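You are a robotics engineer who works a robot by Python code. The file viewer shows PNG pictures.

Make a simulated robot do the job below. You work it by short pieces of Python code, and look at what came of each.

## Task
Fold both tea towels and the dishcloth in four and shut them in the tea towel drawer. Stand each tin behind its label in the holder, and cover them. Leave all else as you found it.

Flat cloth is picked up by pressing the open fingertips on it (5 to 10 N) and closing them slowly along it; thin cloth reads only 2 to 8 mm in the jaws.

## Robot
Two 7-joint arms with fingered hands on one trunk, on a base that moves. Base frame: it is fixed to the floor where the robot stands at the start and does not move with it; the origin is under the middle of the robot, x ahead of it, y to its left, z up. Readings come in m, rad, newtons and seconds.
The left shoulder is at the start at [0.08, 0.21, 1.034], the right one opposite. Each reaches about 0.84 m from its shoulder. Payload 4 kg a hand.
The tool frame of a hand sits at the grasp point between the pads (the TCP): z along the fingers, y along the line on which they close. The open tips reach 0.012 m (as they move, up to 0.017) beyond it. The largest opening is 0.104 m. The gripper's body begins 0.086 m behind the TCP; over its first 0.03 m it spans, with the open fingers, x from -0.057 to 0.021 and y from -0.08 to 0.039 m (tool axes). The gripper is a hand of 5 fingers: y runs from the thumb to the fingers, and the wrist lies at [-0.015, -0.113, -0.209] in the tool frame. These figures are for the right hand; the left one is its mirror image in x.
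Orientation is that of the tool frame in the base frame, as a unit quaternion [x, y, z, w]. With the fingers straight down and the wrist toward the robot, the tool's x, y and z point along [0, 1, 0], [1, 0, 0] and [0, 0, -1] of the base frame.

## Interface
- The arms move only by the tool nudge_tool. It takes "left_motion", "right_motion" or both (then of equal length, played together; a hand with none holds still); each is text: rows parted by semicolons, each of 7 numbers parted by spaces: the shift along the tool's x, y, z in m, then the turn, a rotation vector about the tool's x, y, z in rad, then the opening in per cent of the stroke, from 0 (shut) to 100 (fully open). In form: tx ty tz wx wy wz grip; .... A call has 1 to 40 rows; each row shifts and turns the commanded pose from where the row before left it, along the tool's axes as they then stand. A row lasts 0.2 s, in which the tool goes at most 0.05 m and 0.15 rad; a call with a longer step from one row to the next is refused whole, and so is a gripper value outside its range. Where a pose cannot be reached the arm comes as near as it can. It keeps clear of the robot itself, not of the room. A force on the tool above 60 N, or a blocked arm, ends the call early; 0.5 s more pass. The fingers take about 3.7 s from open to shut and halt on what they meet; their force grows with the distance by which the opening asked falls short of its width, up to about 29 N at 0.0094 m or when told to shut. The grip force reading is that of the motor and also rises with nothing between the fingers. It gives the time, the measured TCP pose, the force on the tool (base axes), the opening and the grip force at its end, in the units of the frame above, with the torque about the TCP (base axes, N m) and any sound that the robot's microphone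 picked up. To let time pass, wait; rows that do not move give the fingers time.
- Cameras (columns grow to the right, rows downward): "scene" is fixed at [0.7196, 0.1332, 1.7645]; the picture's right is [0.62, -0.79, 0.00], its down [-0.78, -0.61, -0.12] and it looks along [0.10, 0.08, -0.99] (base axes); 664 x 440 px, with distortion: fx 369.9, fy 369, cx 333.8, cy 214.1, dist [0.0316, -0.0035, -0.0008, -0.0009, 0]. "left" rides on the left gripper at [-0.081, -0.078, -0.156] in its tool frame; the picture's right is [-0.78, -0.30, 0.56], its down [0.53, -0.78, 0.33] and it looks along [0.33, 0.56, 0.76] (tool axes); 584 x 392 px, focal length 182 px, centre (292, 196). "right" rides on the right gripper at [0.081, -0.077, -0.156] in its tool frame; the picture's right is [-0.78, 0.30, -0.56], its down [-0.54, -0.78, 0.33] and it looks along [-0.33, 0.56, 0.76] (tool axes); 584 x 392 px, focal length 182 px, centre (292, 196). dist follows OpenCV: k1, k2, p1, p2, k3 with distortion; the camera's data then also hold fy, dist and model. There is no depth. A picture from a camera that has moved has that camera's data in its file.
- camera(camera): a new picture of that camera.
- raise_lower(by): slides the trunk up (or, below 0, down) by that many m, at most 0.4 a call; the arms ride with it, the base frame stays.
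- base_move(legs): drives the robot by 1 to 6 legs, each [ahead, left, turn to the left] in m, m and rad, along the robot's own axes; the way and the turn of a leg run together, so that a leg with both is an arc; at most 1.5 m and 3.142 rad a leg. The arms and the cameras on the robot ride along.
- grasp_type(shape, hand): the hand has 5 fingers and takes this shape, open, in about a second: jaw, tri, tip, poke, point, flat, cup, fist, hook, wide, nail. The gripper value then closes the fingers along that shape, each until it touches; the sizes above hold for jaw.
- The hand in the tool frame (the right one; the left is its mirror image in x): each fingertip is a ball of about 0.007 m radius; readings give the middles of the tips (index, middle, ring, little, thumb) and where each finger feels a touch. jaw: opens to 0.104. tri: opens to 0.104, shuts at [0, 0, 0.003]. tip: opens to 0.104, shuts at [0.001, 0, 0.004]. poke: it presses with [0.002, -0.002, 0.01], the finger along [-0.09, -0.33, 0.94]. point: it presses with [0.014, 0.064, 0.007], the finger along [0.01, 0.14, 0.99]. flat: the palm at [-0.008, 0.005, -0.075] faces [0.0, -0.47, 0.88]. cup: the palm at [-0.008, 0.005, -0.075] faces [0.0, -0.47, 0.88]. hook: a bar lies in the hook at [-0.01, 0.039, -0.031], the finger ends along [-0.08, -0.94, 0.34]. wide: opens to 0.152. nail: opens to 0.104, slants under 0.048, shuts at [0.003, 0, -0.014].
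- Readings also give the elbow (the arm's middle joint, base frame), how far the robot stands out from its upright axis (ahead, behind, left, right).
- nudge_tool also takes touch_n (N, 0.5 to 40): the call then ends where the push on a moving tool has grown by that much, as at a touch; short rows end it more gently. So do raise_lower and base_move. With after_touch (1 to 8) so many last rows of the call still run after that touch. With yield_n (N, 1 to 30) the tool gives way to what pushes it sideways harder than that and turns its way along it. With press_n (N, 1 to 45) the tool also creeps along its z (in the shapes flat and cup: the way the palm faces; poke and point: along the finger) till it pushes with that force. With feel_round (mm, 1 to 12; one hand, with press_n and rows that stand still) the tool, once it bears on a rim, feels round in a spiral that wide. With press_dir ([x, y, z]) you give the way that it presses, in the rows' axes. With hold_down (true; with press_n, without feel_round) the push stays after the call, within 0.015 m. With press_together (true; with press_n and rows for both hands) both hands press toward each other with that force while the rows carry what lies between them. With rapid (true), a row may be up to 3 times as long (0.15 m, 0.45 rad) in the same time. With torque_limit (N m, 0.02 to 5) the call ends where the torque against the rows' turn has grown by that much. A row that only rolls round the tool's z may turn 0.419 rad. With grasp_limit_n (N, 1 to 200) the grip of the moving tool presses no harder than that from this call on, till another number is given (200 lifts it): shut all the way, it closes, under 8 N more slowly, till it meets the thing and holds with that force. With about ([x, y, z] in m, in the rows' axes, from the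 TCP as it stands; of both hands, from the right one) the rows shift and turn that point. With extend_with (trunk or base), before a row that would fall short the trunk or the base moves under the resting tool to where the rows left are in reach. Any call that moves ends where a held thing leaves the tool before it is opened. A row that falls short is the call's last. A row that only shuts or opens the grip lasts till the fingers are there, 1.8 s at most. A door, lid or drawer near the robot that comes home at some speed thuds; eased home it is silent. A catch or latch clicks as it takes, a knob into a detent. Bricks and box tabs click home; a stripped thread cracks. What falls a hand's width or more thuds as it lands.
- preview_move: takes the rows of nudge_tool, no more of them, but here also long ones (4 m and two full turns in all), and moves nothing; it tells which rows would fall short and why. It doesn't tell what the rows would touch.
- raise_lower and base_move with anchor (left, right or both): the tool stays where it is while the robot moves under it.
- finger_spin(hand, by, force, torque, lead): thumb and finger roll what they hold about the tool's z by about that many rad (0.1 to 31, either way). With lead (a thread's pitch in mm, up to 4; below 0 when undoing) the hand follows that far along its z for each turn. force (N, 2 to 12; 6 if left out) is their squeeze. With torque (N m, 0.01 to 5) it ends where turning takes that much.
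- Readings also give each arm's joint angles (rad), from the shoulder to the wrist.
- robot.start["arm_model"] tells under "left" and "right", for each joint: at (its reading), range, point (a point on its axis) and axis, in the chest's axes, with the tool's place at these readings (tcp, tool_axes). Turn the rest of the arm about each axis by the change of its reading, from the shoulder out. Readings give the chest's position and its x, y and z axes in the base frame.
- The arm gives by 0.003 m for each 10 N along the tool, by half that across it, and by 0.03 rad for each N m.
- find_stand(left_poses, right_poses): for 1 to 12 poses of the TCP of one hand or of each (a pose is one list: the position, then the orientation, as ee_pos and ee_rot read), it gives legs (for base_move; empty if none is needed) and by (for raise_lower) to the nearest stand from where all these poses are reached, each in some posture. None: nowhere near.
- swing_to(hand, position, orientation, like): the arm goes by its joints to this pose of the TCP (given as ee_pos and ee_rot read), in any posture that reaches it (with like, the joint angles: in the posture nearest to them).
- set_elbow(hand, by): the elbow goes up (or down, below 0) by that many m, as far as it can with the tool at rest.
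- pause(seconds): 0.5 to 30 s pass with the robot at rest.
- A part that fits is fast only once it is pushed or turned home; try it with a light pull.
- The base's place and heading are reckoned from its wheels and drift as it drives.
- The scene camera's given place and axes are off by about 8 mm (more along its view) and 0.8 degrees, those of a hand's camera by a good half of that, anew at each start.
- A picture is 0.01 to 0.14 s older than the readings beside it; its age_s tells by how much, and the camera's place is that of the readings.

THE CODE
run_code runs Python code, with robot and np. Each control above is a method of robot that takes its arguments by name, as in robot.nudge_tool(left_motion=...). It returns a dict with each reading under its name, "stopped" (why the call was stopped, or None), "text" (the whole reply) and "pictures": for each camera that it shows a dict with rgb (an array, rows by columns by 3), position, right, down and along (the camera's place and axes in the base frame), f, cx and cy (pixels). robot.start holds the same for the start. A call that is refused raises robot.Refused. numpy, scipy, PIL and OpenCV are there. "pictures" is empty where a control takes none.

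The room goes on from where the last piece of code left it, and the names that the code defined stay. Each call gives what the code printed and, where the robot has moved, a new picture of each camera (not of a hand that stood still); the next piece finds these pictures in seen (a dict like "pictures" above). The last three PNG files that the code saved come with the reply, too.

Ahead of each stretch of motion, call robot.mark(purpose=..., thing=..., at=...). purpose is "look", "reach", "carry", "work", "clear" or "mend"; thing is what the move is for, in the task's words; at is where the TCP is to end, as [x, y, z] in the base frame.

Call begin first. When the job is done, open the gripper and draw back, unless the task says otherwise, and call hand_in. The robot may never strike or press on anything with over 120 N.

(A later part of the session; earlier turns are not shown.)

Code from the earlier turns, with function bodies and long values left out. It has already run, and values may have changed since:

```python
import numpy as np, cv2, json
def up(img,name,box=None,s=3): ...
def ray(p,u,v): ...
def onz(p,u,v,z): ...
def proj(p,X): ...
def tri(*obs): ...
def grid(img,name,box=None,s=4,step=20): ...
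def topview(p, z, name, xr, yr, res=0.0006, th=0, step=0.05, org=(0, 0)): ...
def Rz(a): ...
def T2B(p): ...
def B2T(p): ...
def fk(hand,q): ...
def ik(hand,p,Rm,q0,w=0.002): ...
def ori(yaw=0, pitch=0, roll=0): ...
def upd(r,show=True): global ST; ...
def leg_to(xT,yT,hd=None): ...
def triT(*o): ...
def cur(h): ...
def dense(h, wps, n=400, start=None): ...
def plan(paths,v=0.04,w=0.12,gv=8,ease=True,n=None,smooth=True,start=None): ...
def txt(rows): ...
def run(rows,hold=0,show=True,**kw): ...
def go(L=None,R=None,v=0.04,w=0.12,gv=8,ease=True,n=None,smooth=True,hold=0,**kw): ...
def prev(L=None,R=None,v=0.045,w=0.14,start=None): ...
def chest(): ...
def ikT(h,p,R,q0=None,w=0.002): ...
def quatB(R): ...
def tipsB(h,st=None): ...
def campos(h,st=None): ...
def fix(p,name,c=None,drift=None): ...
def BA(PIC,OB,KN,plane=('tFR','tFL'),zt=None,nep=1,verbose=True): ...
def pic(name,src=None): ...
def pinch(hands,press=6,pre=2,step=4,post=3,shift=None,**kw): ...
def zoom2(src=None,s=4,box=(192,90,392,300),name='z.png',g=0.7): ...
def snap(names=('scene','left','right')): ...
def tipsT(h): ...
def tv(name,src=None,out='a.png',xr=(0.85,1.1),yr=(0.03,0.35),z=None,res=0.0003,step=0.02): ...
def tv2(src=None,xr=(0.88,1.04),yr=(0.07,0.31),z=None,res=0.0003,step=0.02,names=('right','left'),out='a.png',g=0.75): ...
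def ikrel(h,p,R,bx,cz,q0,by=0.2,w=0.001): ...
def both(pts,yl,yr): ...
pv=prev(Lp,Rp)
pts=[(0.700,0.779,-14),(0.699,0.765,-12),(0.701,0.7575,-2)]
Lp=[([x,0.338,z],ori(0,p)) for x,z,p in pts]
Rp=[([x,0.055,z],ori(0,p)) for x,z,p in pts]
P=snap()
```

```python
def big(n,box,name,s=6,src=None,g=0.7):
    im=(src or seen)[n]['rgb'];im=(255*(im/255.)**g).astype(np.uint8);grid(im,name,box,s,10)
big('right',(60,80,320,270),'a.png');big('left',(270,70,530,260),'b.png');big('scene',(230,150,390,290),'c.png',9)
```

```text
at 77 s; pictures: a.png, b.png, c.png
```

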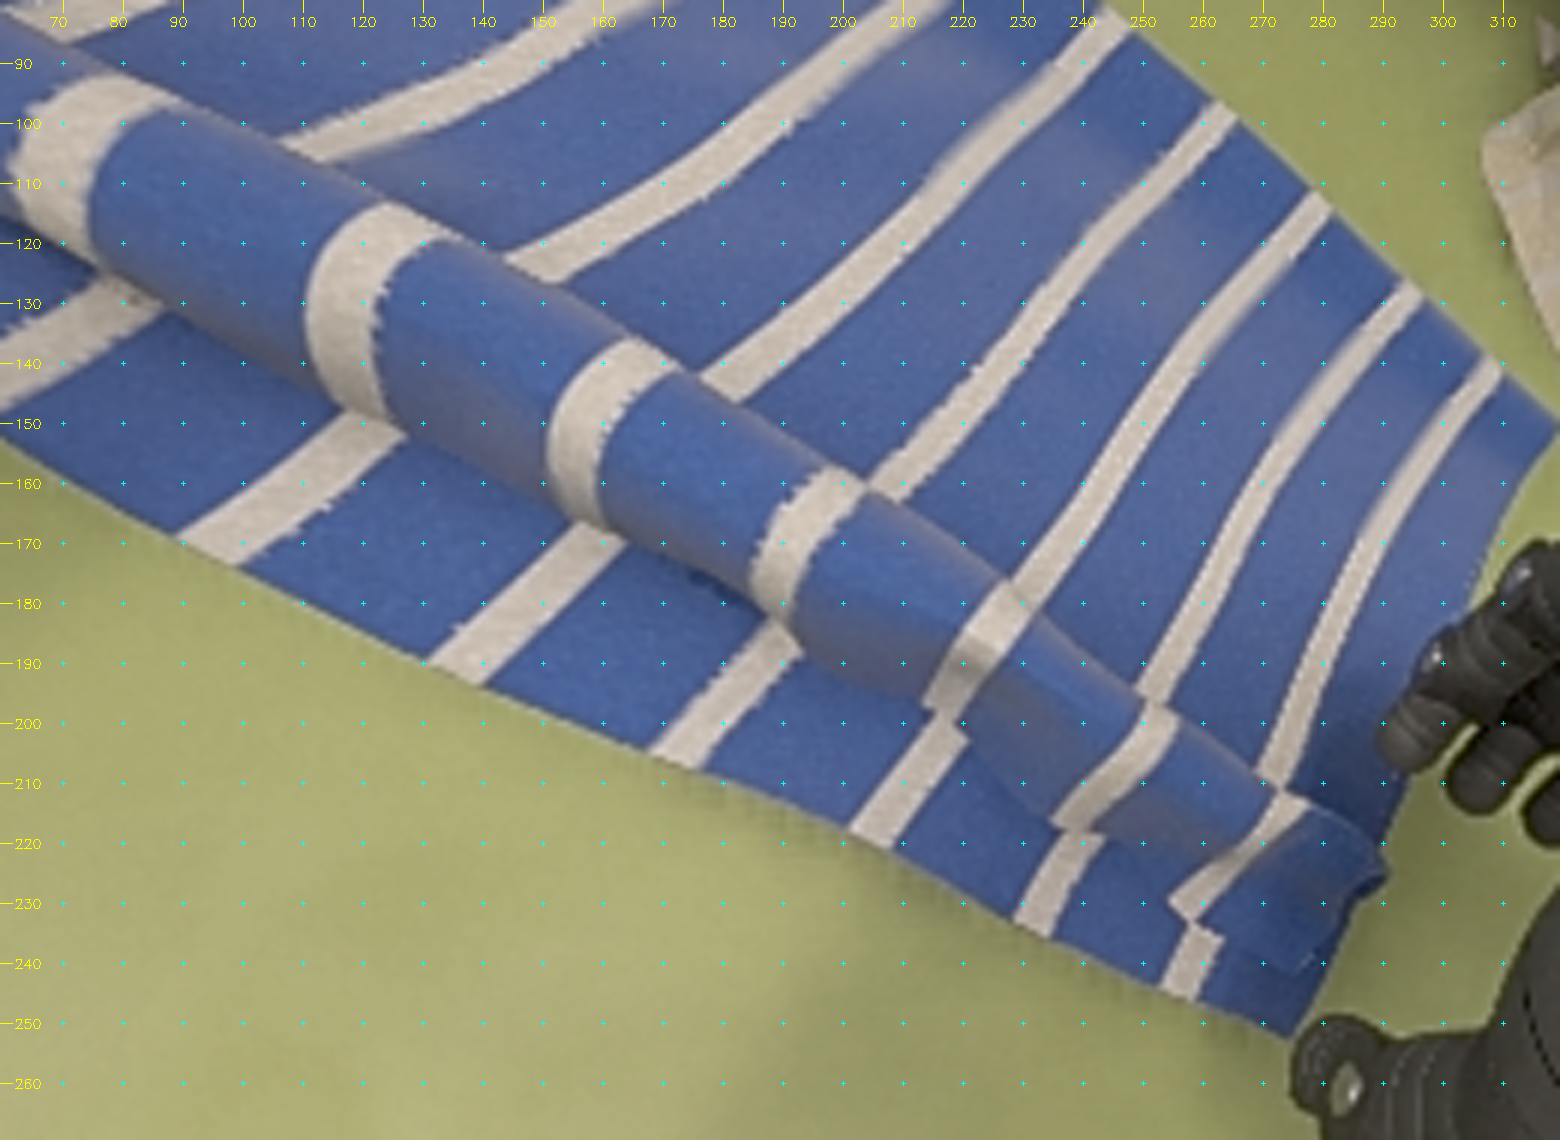

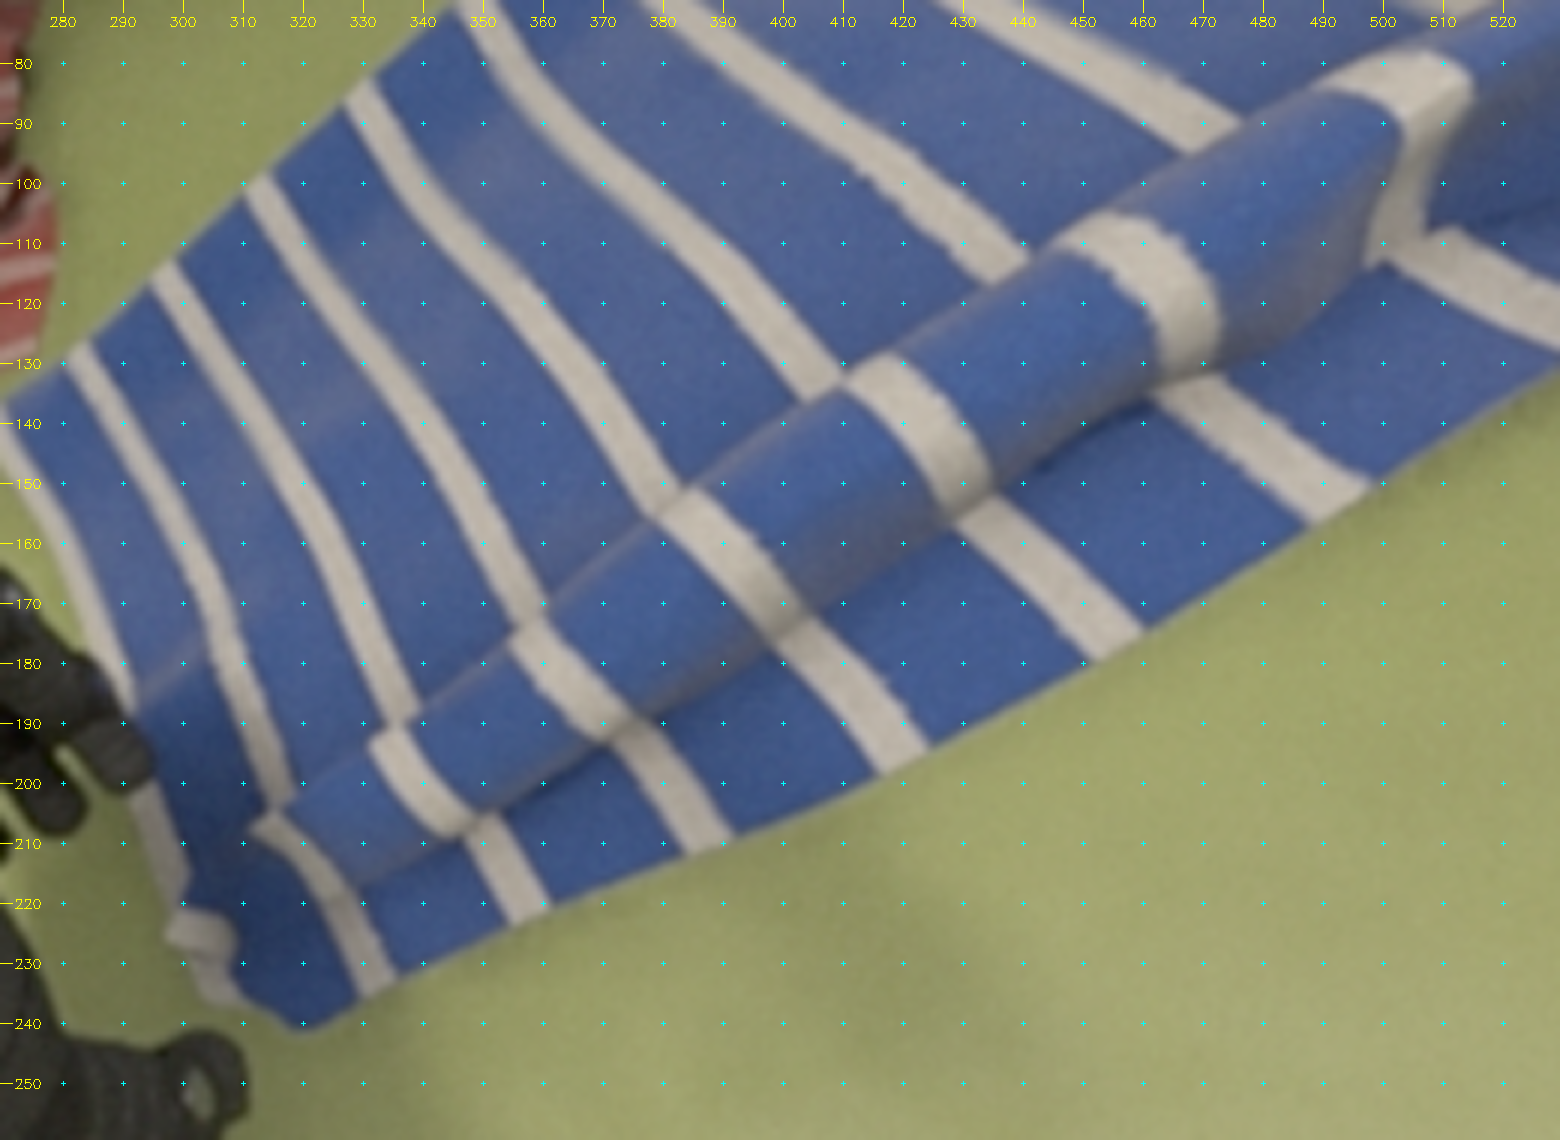

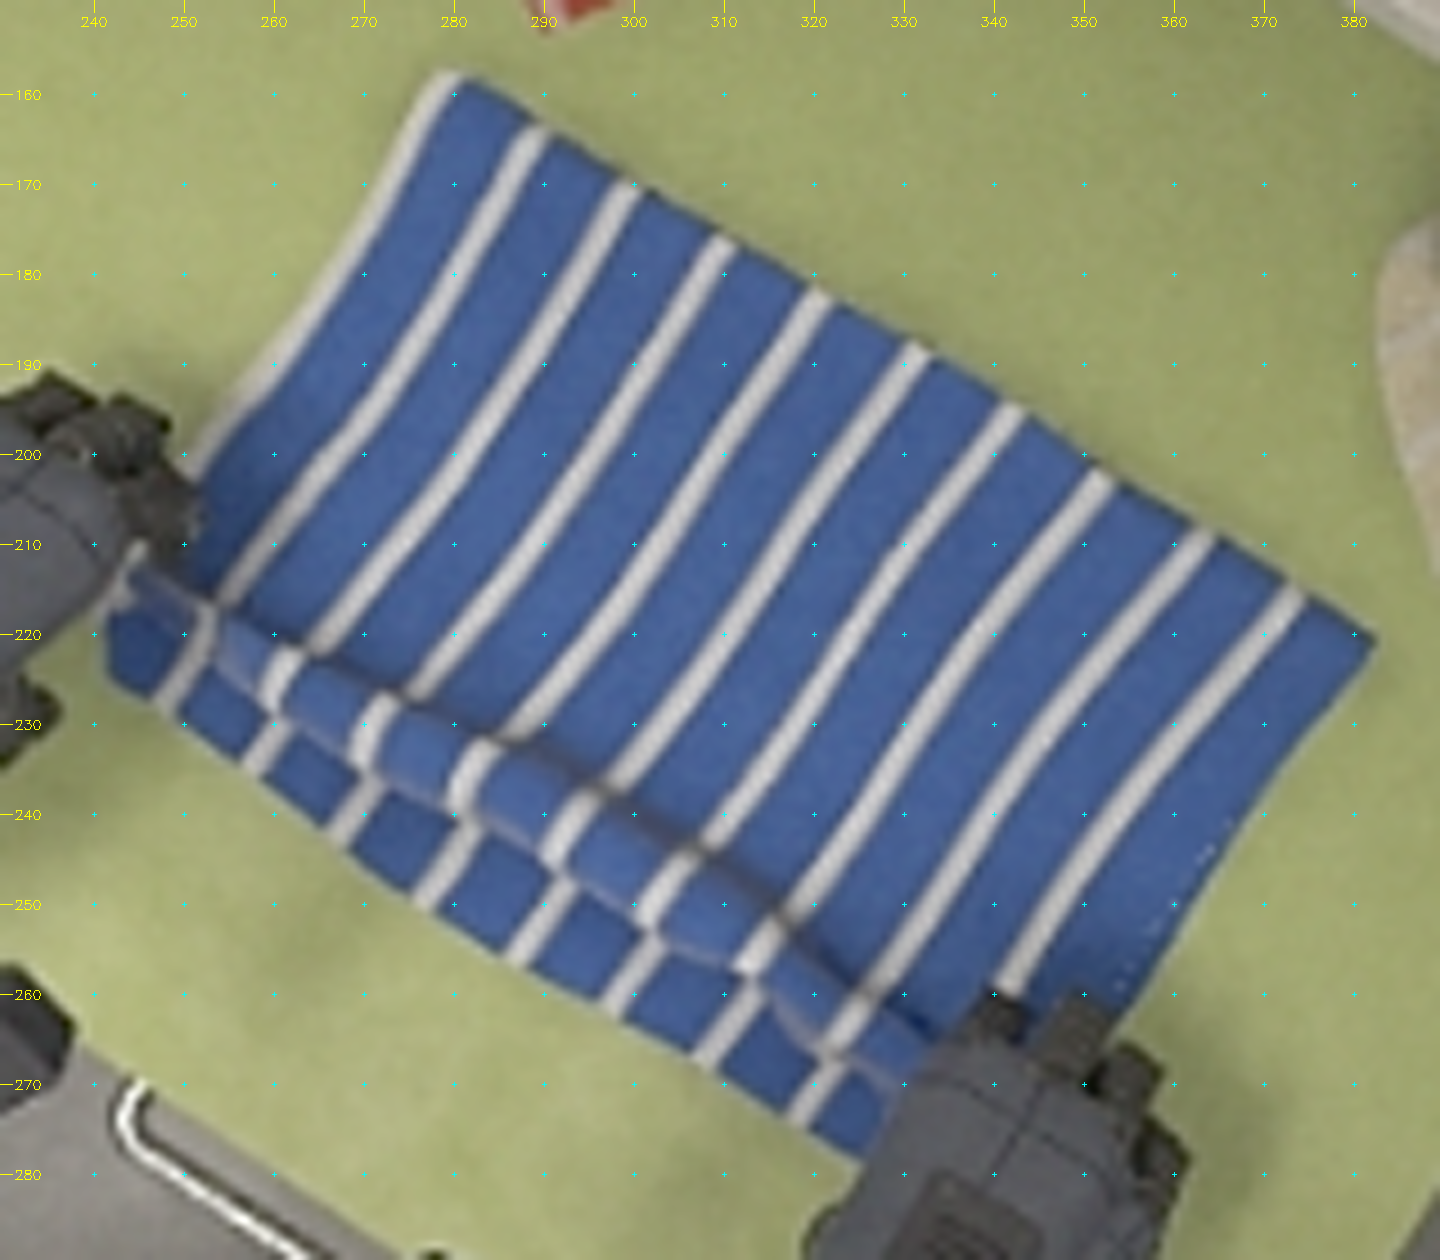

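```python
s5,r5,l5=pic('scene'),pic('right'),pic('left')
for z in(0.744,0.75):
    print(z,'R corner',B2T(onz(r5,275.5,241.5,z)),'R stripe end',B2T(onz(r5,256.5,231.5,z)),'L stripe end',B2T(onz(l5,326,220,z)),'L corner',B2T(onz(l5,305,229,z)))
print('L stripe9 edge',triT((l5,326,220),(s5,252.5,222)),'ridge',triT((l5,314,206),(s5,252.7,217)))
print('stripe5 ridge',triT((l5,455,106),(r5,125,115),(s5,295,238.5)))
print('R stripe2 edge',triT((r5,237.5,217),(s5,321.5,266.5)))
big('left',(280,180,370,250),'a.png',14,g=0.55)
```

```text
0.744 R corner [0.6798 0.037  0.744 ] R stripe end [0.6793 0.0658 0.744 ] L stripe end [0.685  0.3248 0.744 ] L corner [0.689  0.3568 0.744 ]
0.75 R corner [0.6775 0.0397 0.75  ] R stripe end [0.677  0.0676 0.75  ] L stripe end [0.6825 0.323  0.75  ] L corner [0.6863 0.3541 0.75  ]
L stripe9 edge (array([0.6869, 0.325 , 0.7396]), [0.0011, 0.0011]) ridge (array([0.6998, 0.3247, 0.7654]), [0.0001, 0.0001])
stripe5 ridge (array([0.6919, 0.1931, 0.8129]), [0.0145, 0.0178, 0.0216])
R stripe2 edge (array([0.6858, 0.0946, 0.7393]), [0.0007, 0.0007])
at 77 s; pictures: a.png
```

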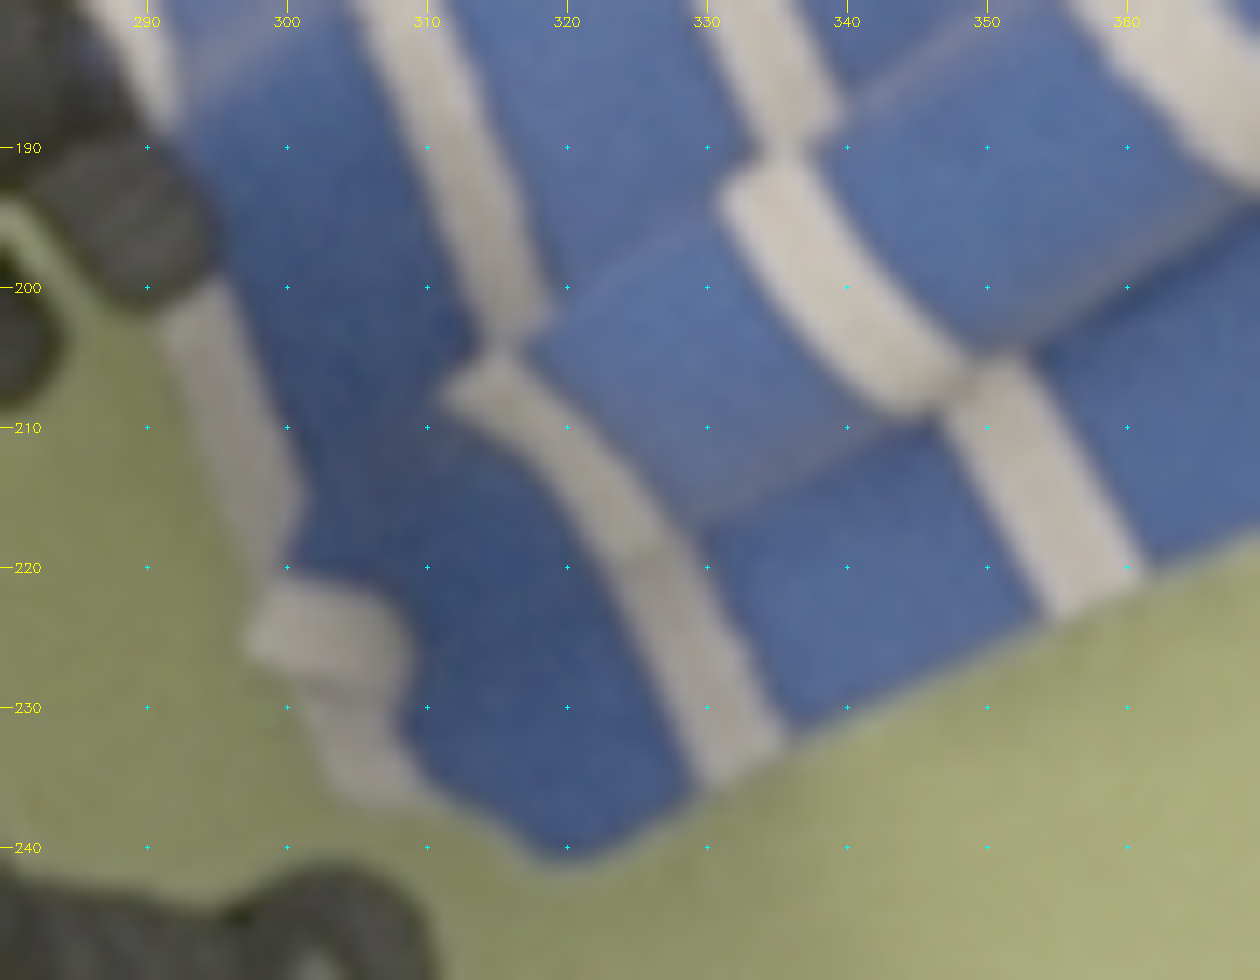

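```python
robot.mark(purpose='work',thing='blue tea towel',at=T2B([0.70,0.053,0.755]).tolist())
r=go(L=[([0.712,0.328,0.783],ori(0,1),32),([0.7155,0.327,0.757],ori(0,1),31)],R=[([0.708,0.056,0.783],ori(0,1),32),([0.711,0.057,0.757],ori(0,1),31)],v=0.012,gv=5)
P=snap();zoom2(P,s=6,box=(230,160,360,290))
print(tipsT('left')[[0,4]],tipsT('right')[[0,4]])
```

```text
t 78.9 stopped None
  left T [0.7159 0.3265 0.7567] F [-1.3 -0.5  0.5] gap 0.0315 gf 0.0 elb [0.34 0.46 1.08] q [ 0.27  0.47 -0.92  0.78 -0.06 -0.55  0.74]
  right T [0.7107 0.058  0.7568] F [0.1 2.1 2.1] gap 0.0338 gf 0.1 elb [ 0.33 -0.06  1.08] q [ 0.33  0.43 -0.89  0.83 -0.07 -0.54  0.66]
  >> ["left joints allow a turn about the tool's z of: [0.349, -1.047]", "right joints allow a turn about the tool's z of: [1.222, -0.349]"]
[[0.7389 0.3203 0.7533]
 [0.6922 0.3262 0.7533]] [[0.7341 0.0637 0.753 ]
 [0.6868 0.0577 0.7538]]
at 79 s; pictures: scene, right, left, z.png
```

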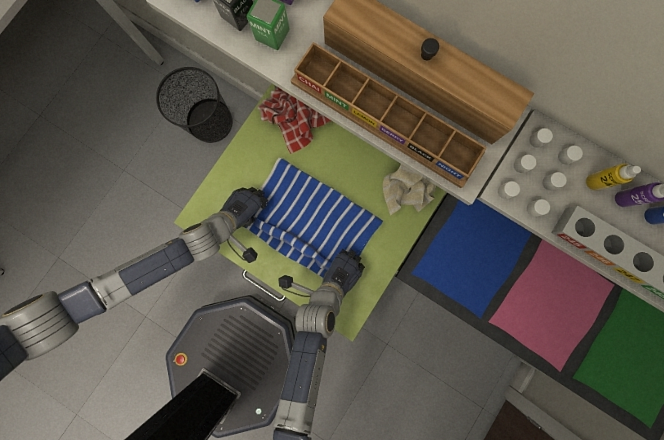

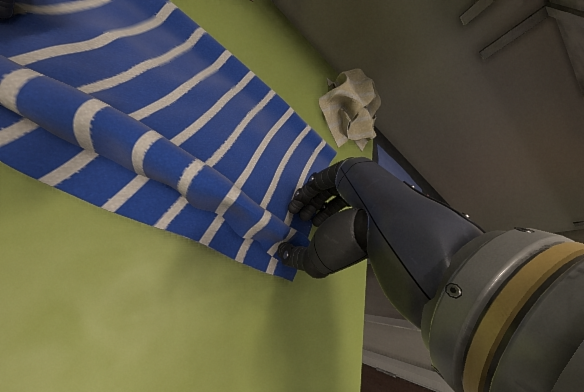

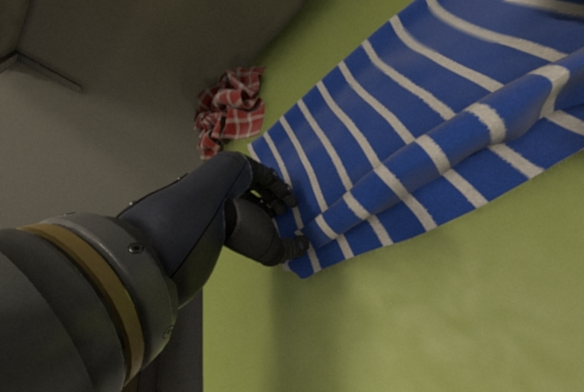

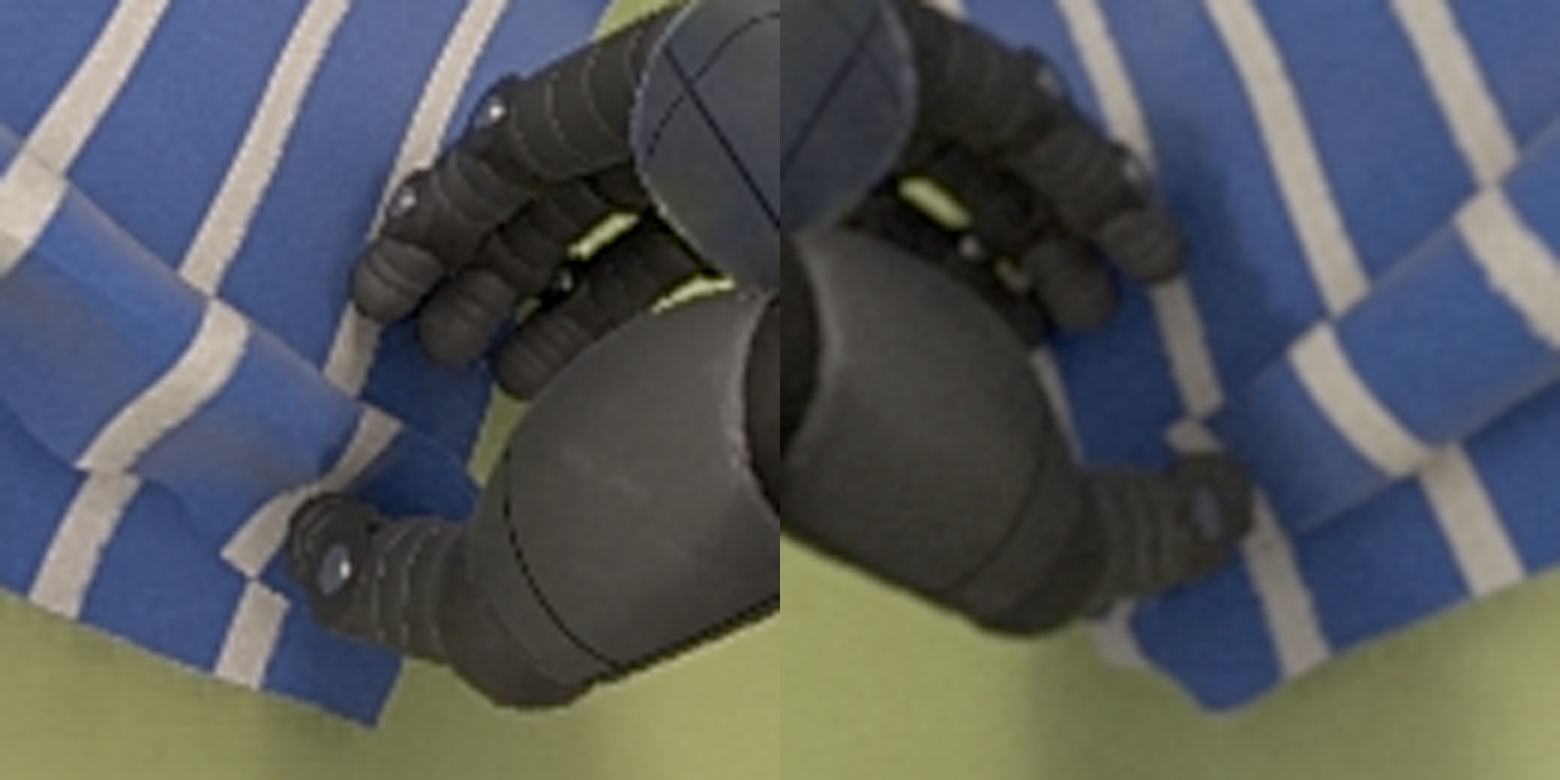

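```python
rows={}
for h,sx in(('left',0.005),('right',-0.005)):
    rows[h]=[np.r_[0,0,0.0025,0,0,0,31.]]+[np.r_[np.zeros(6),31.]]*3+[np.r_[sx/5,-0.0115/5,0,0,0,0,g] for g in(35.5,40,44.5,49,53.5)]+[np.r_[np.zeros(6),53.5]]
r=run(rows,press_n=4.5)
P=snap();zoom2(P,s=3.5,box=(170,100,410,300))
print(tipsT('left')[[0,4]],tipsT('right')[[0,4]])
```

```text
t 81.5 stopped None
  left T [0.7048 0.3305 0.7538] F [-2.3 -1.6  6.1] gap 0.0578 gf 11.5 elb [0.33 0.46 1.08] q [ 0.31  0.43 -0.92  0.82 -0.08 -0.55  0.72]
  right T [0.6988 0.053  0.754 ] F [1.  2.1 4.3] gap 0.0554 gf 8.1 elb [ 0.32 -0.06  1.07] q [ 0.37  0.39 -0.9   0.86 -0.08 -0.54  0.63]
  >> ["left joints allow a turn about the tool's z of: [0.349, -1.222]", "right joints allow a turn about the tool's z of: [1.222, -0.349]"]
[[0.737  0.3248 0.7495]
 [0.6665 0.3286 0.7505]] [[0.7309 0.059  0.7507]
 [0.6615 0.0542 0.7512]]
at 82 s; pictures: scene, right, left, z.png
```

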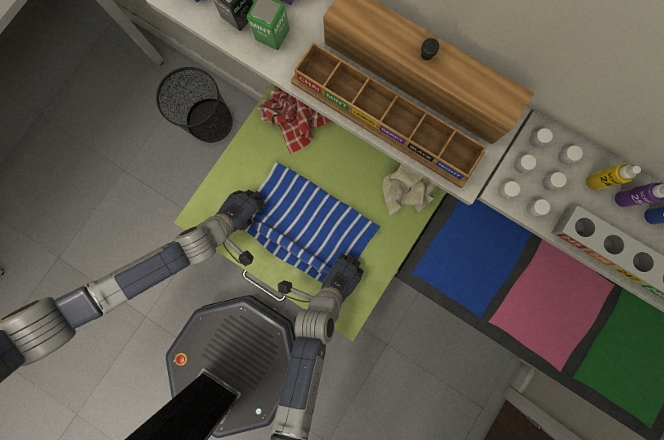

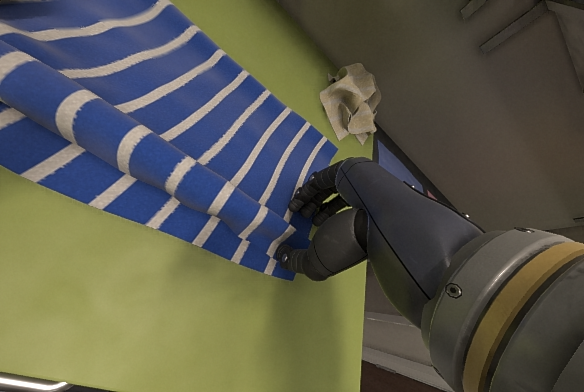

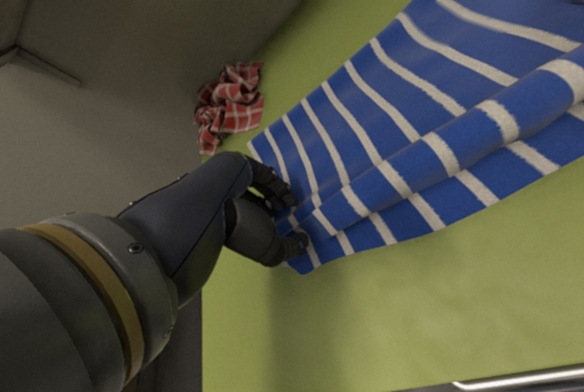

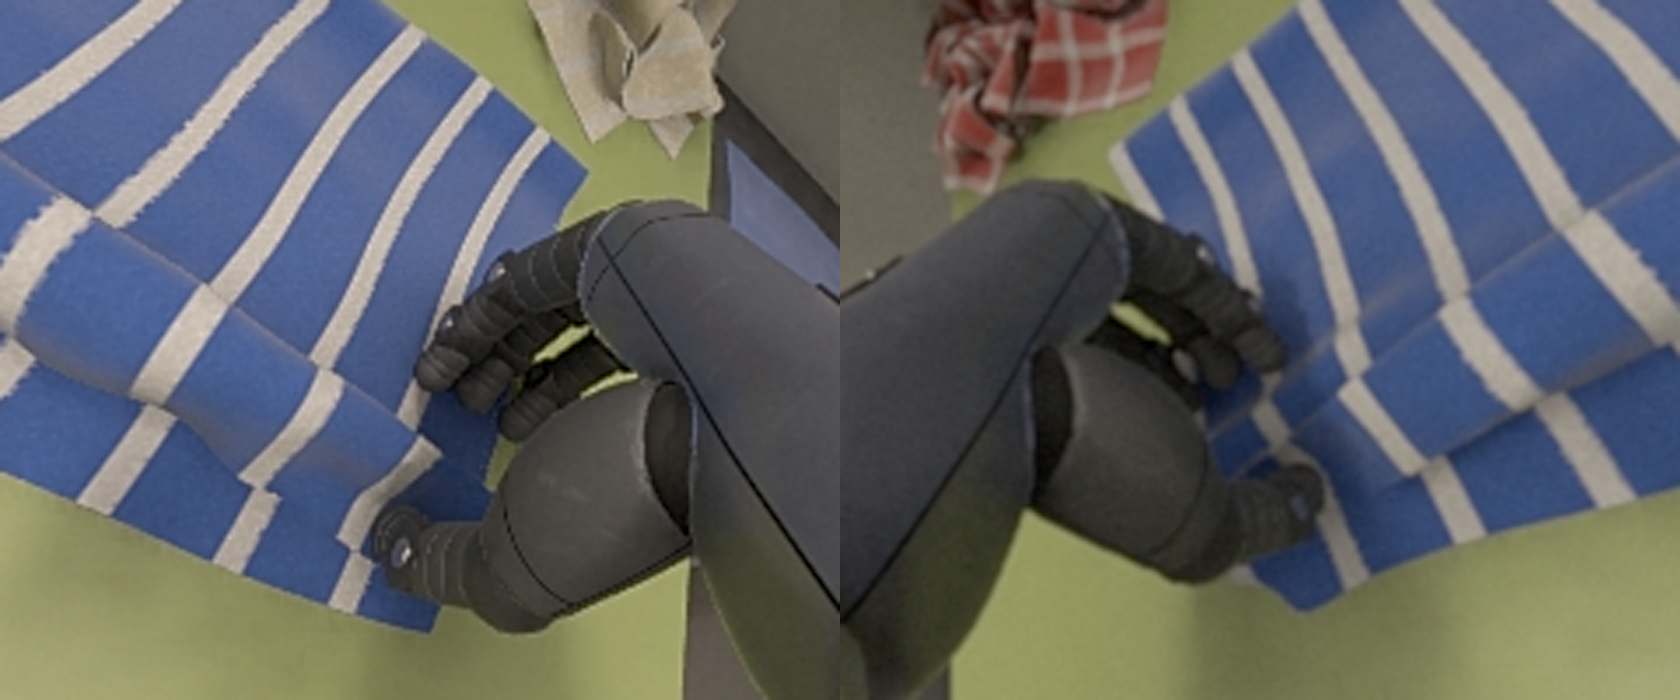

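```python
robot.mark(purpose='mend',thing='blue tea towel',at=T2B([0.685,0.056,0.79]).tolist())
r=go(L=[([0.703,0.3305,0.761],ori(0,0),45),([0.690,0.333,0.7595],ori(0,0),36)],R=[([0.698,0.053,0.761],ori(0,0),45),([0.689,0.056,0.7595],ori(0,0),36)],v=0.005,gv=4.5)
P=snap();zoom2(P,s=3.5,box=(170,100,410,300))
tv2(P,xr=(0.62,0.78),yr=(-0.0,0.40),res=0.0003,step=0.02,names=('right','left'))
```

```text
t 83.7 stopped None
  left T [0.6896 0.3338 0.7571] F [-0.5  0.1  0.4] gap 0.0379 gf 0.1 elb [0.31 0.46 1.07] q [ 0.38  0.37 -0.93  0.91 -0.1  -0.58  0.67]
  right T [0.6891 0.0557 0.7582] F [0.8 0.9 1.7] gap 0.037 gf 0.1 elb [ 0.31 -0.06  1.07] q [ 0.4   0.36 -0.9   0.92 -0.08 -0.59  0.6 ]
  >> ["left joints allow a turn about the tool's z of: [1.396, -1.222]", "right joints allow a turn about the tool's z of: [1.396, -1.396]"]
at 84 s; pictures: scene, right, left, z.png, a.png
```

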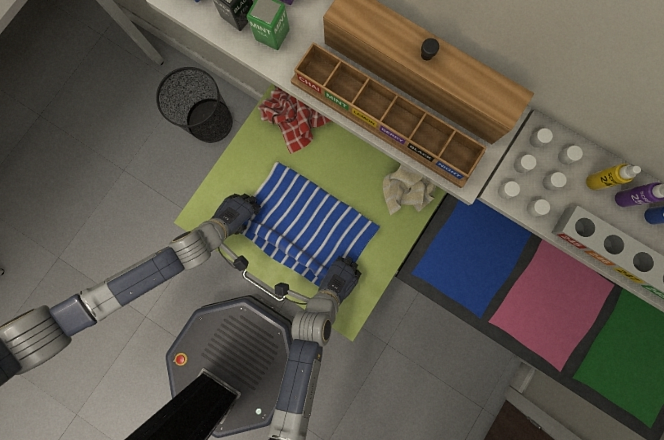

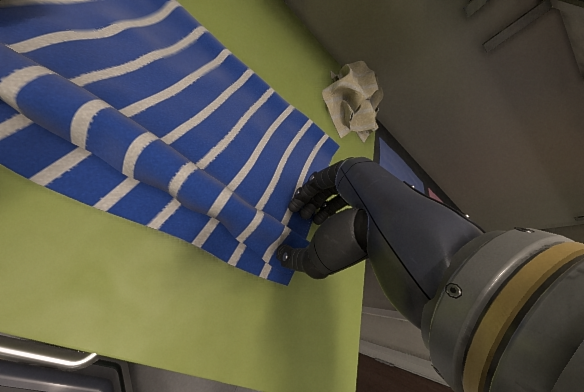

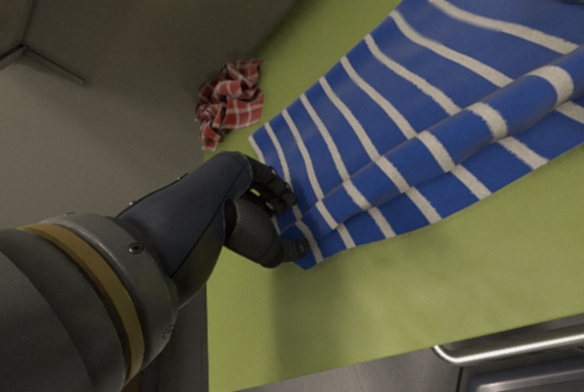

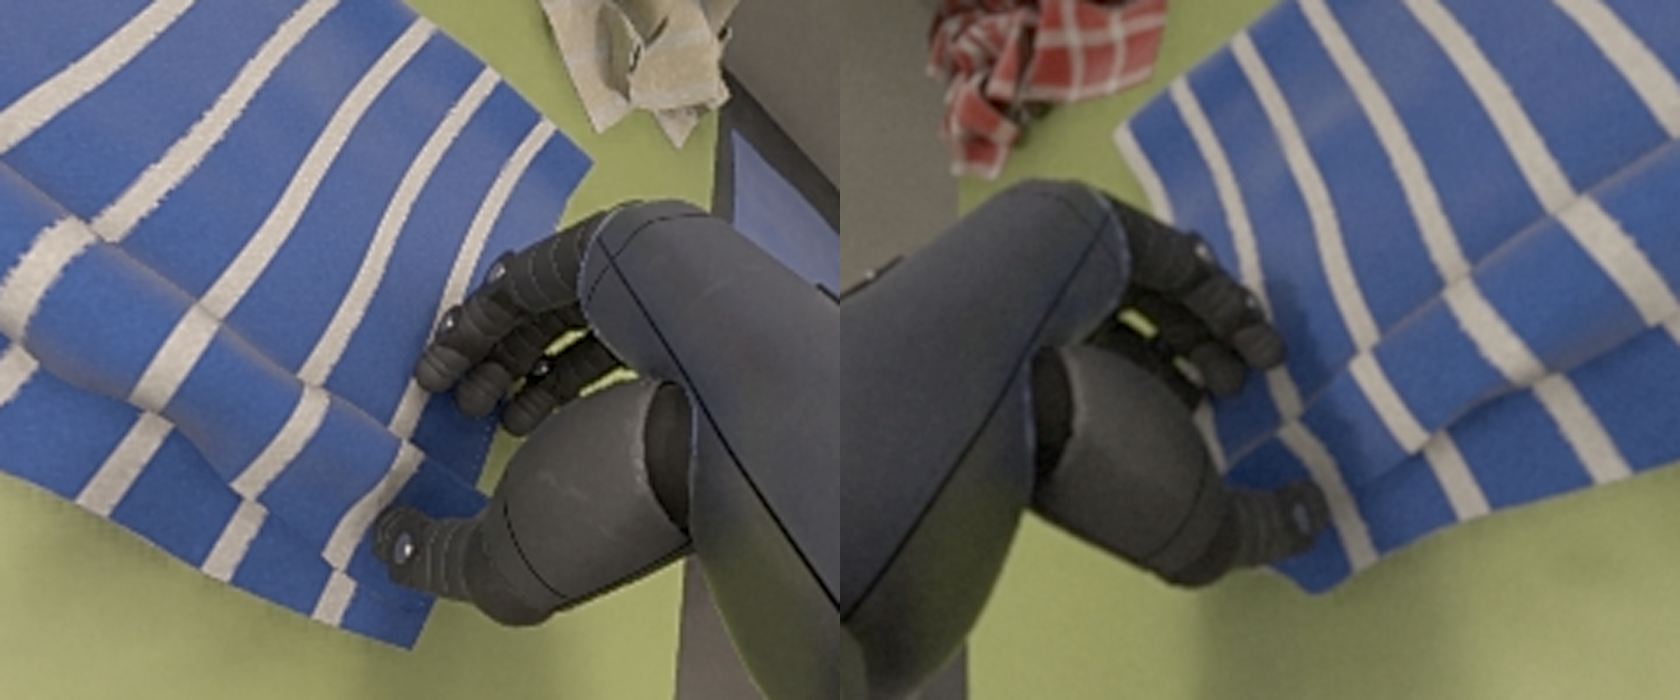

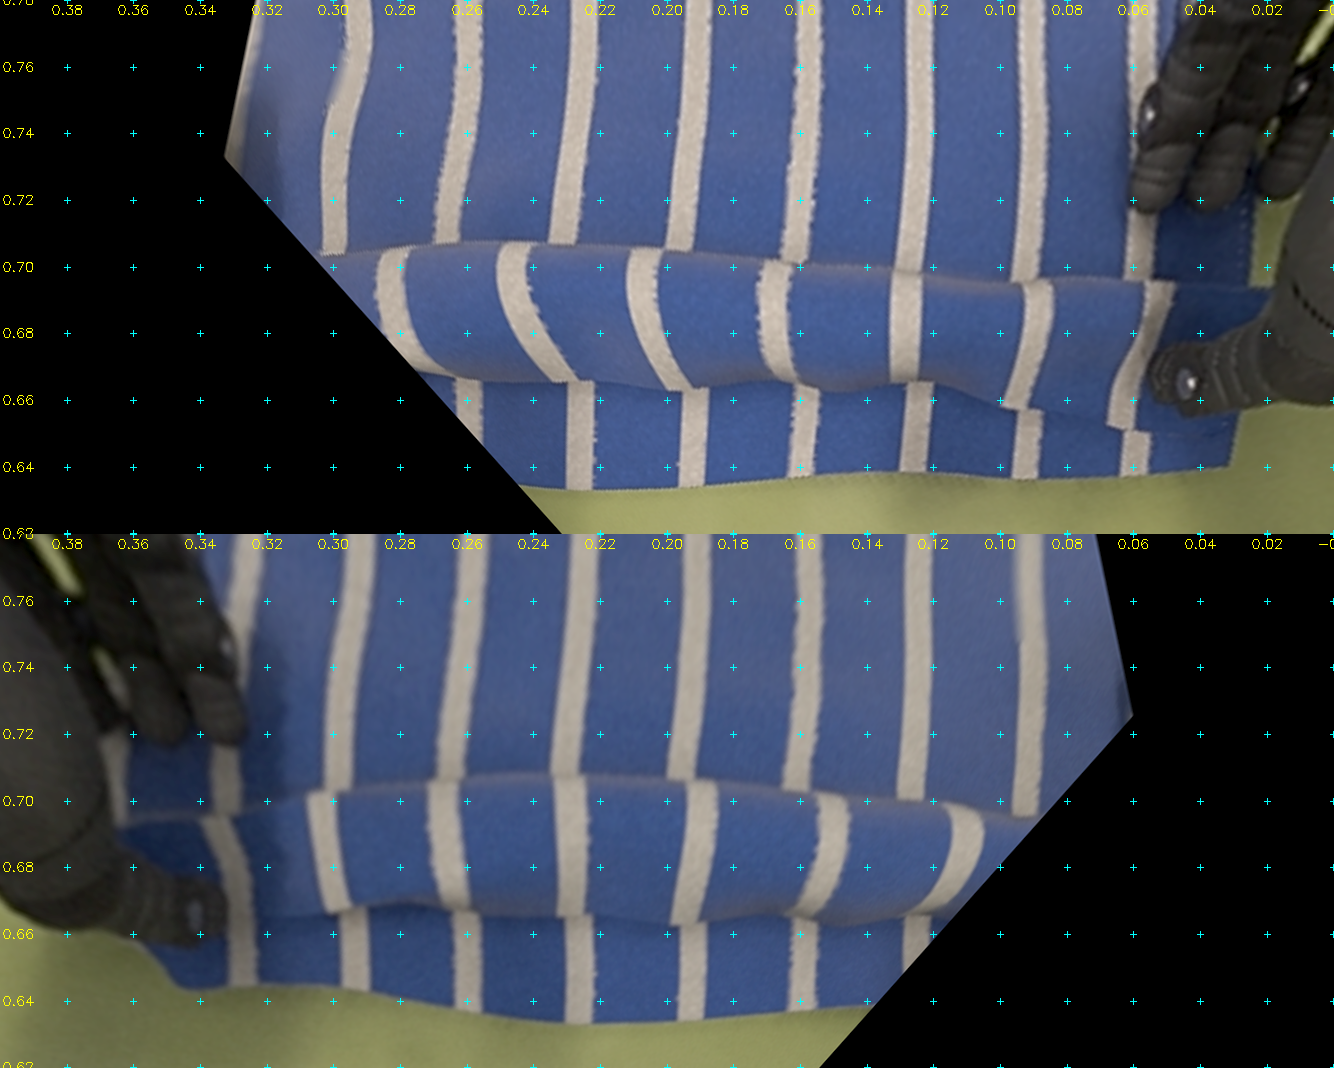

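```python
pl_,pr_=cur('left')[0],cur('right')[0]
r=go(L=[(pl_+[-0.004,0,0],None,0)],R=[(pr_+[-0.004,0,-0.001],None,0)],gv=4.5,ease=False,hold=3,grasp_limit_n=9)
P=snap();zoom2(P,s=6,box=(230,160,360,290),name='a.png')
if min(r['left_finger_gap'],r['right_finger_gap'])>0.002:
    r=go(L=[([0.685,0.335,0.775],ori(0,-5)),([0.68,0.336,0.80],ori(0,-22))],R=[([0.685,0.055,0.775],ori(0,-5)),([0.68,0.054,0.80],ori(0,-22))],v=0.012,w=0.08)
    P=snap();zoom2(P,s=2,box=(80,60,500,330))
```

```text
t 88.6 stopped None
  left T [0.6858 0.334  0.7575] F [-1.4 -0.5 -0.2] gap 0.0054 gf 8.6 elb [0.31 0.46 1.07] q [ 0.39  0.35 -0.93  0.93 -0.11 -0.59  0.66]
  right T [0.6852 0.0553 0.7578] F [0.4 2.1 0.8] gap 0.0078 gf 9.1 elb [ 0.3  -0.06  1.07] q [ 0.41  0.34 -0.9   0.94 -0.08 -0.59  0.59]
  >> ["left joints allow a turn about the tool's z of: [1.396, -1.396]", "right joints allow a turn about the tool's z of: [1.396, -1.396]"]
t 90.5 stopped None
  left T [0.6798 0.3357 0.8   ] F [-2.7 -1.5  0.9] gap 0.0053 gf 8.3 elb [0.38 0.47 1.1 ] q [ 0.26  0.61 -0.87  0.85  0.36 -1.06  0.42]
  right T [0.6801 0.0548 0.8001] F [-1.4  1.9  0.2] gap 0.0076 gf 9.1 elb [ 0.37 -0.07  1.1 ] q [ 0.29  0.59 -0.85  0.87  0.34 -1.06  0.39]
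  >> ["left joints allow a turn about the tool's z of: [1.047, -1.047]", "right joints allow a turn about the tool's z of: [1.047, -1.047]"]
at 91 s; pictures: scene, right, left, a.png, z.png
```

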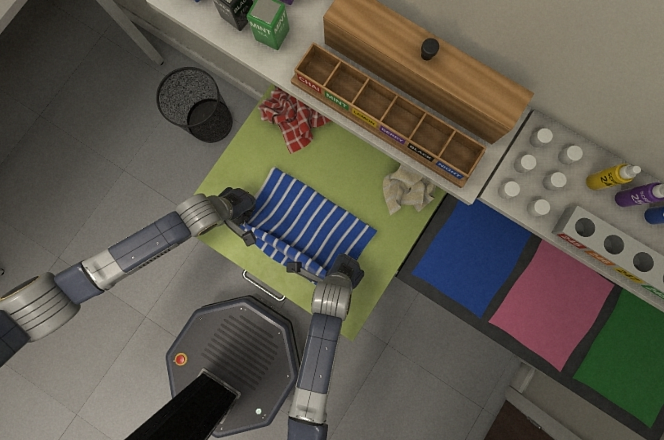

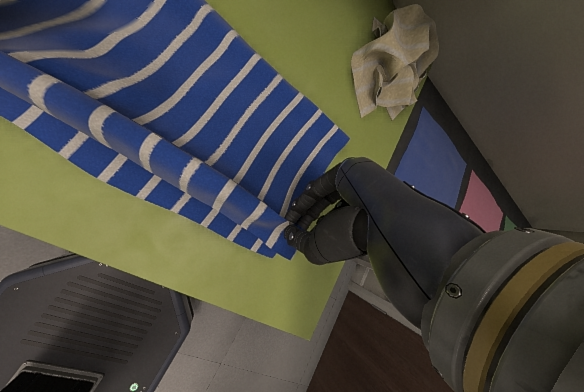

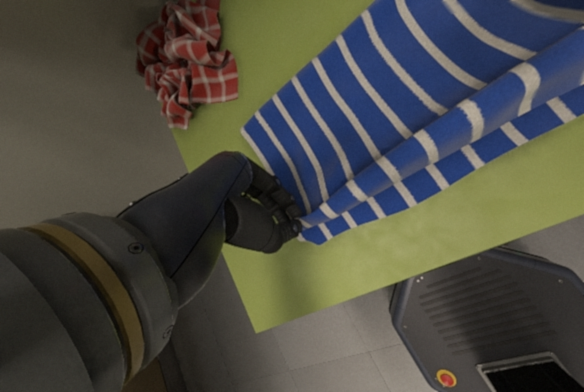

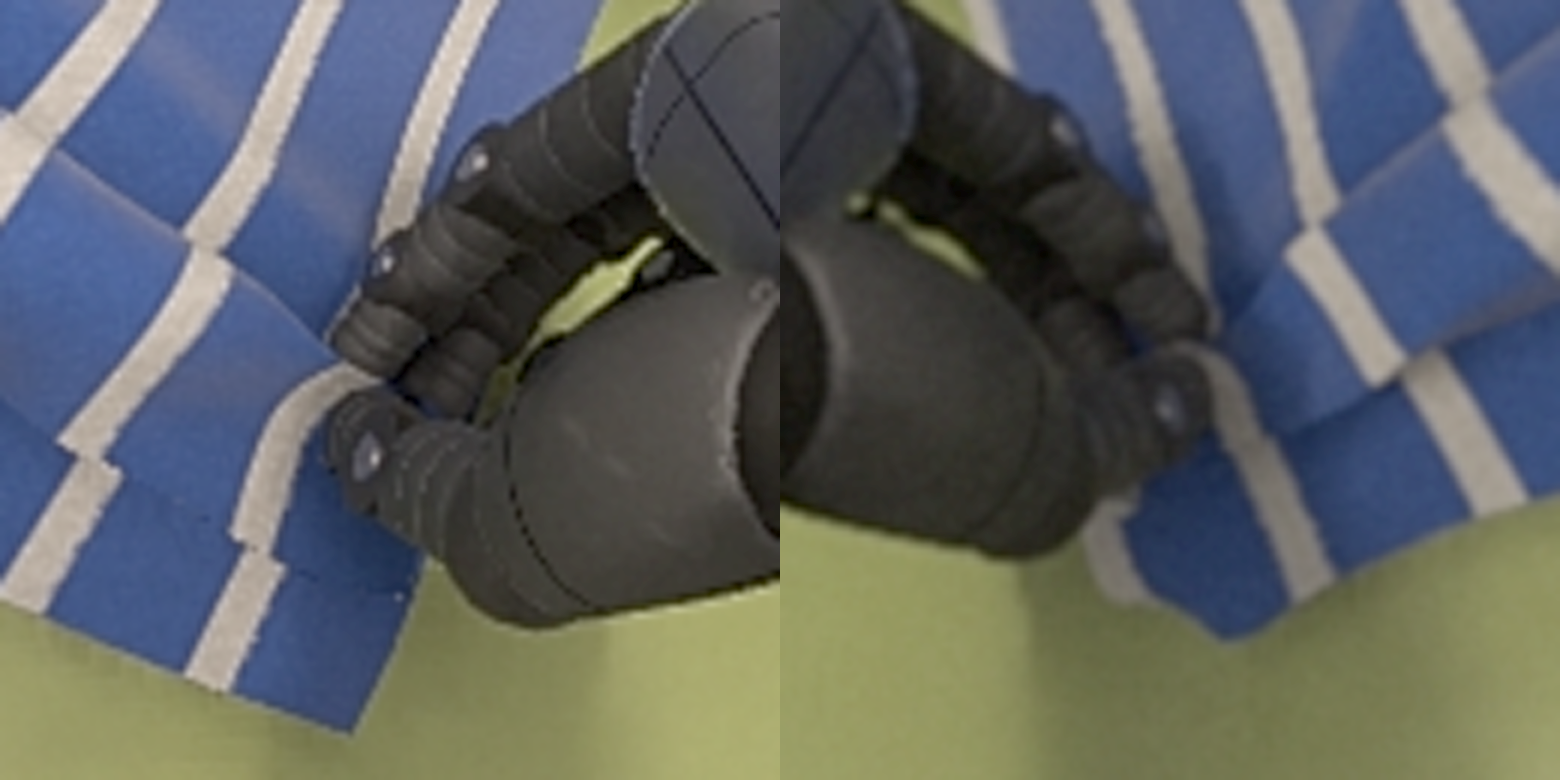

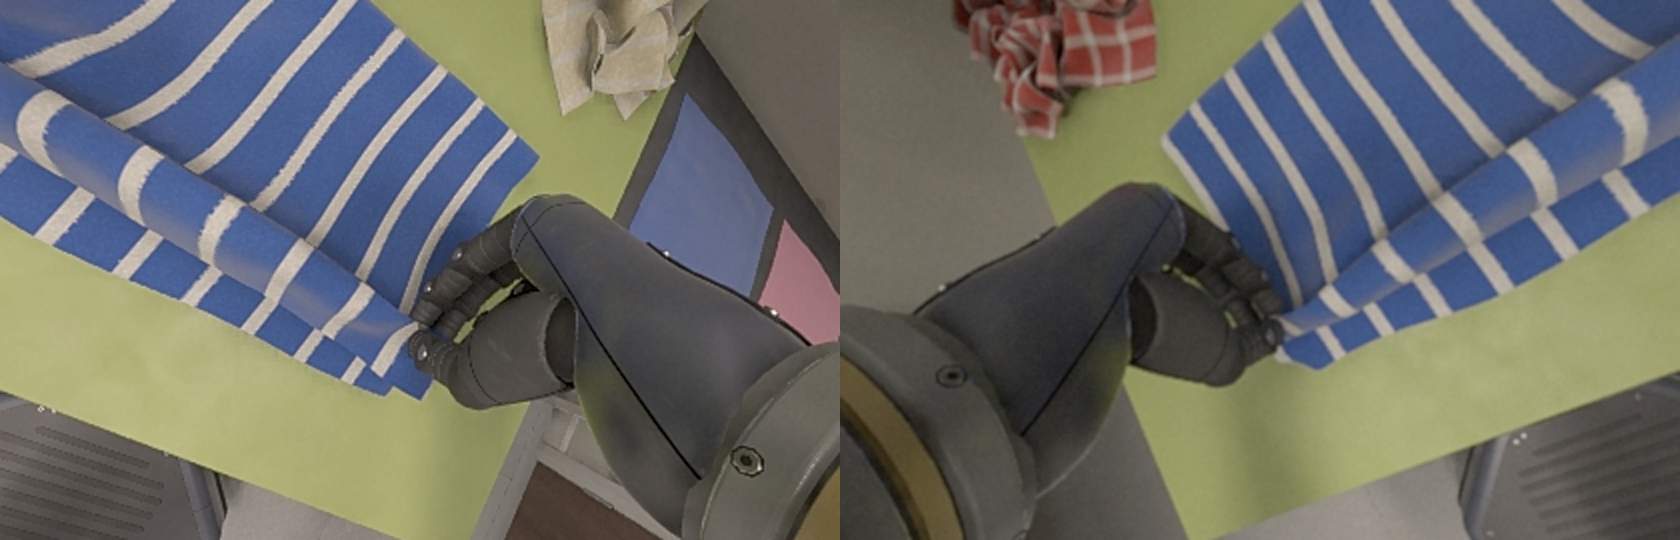

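```python
big('right',(20,60,320,280),'a.png',5);big('left',(280,40,580,260),'b.png',5);big('scene',(230,150,390,290),'c.png',9)
```

```text
at 91 s; pictures: a.png, b.png, c.png
```

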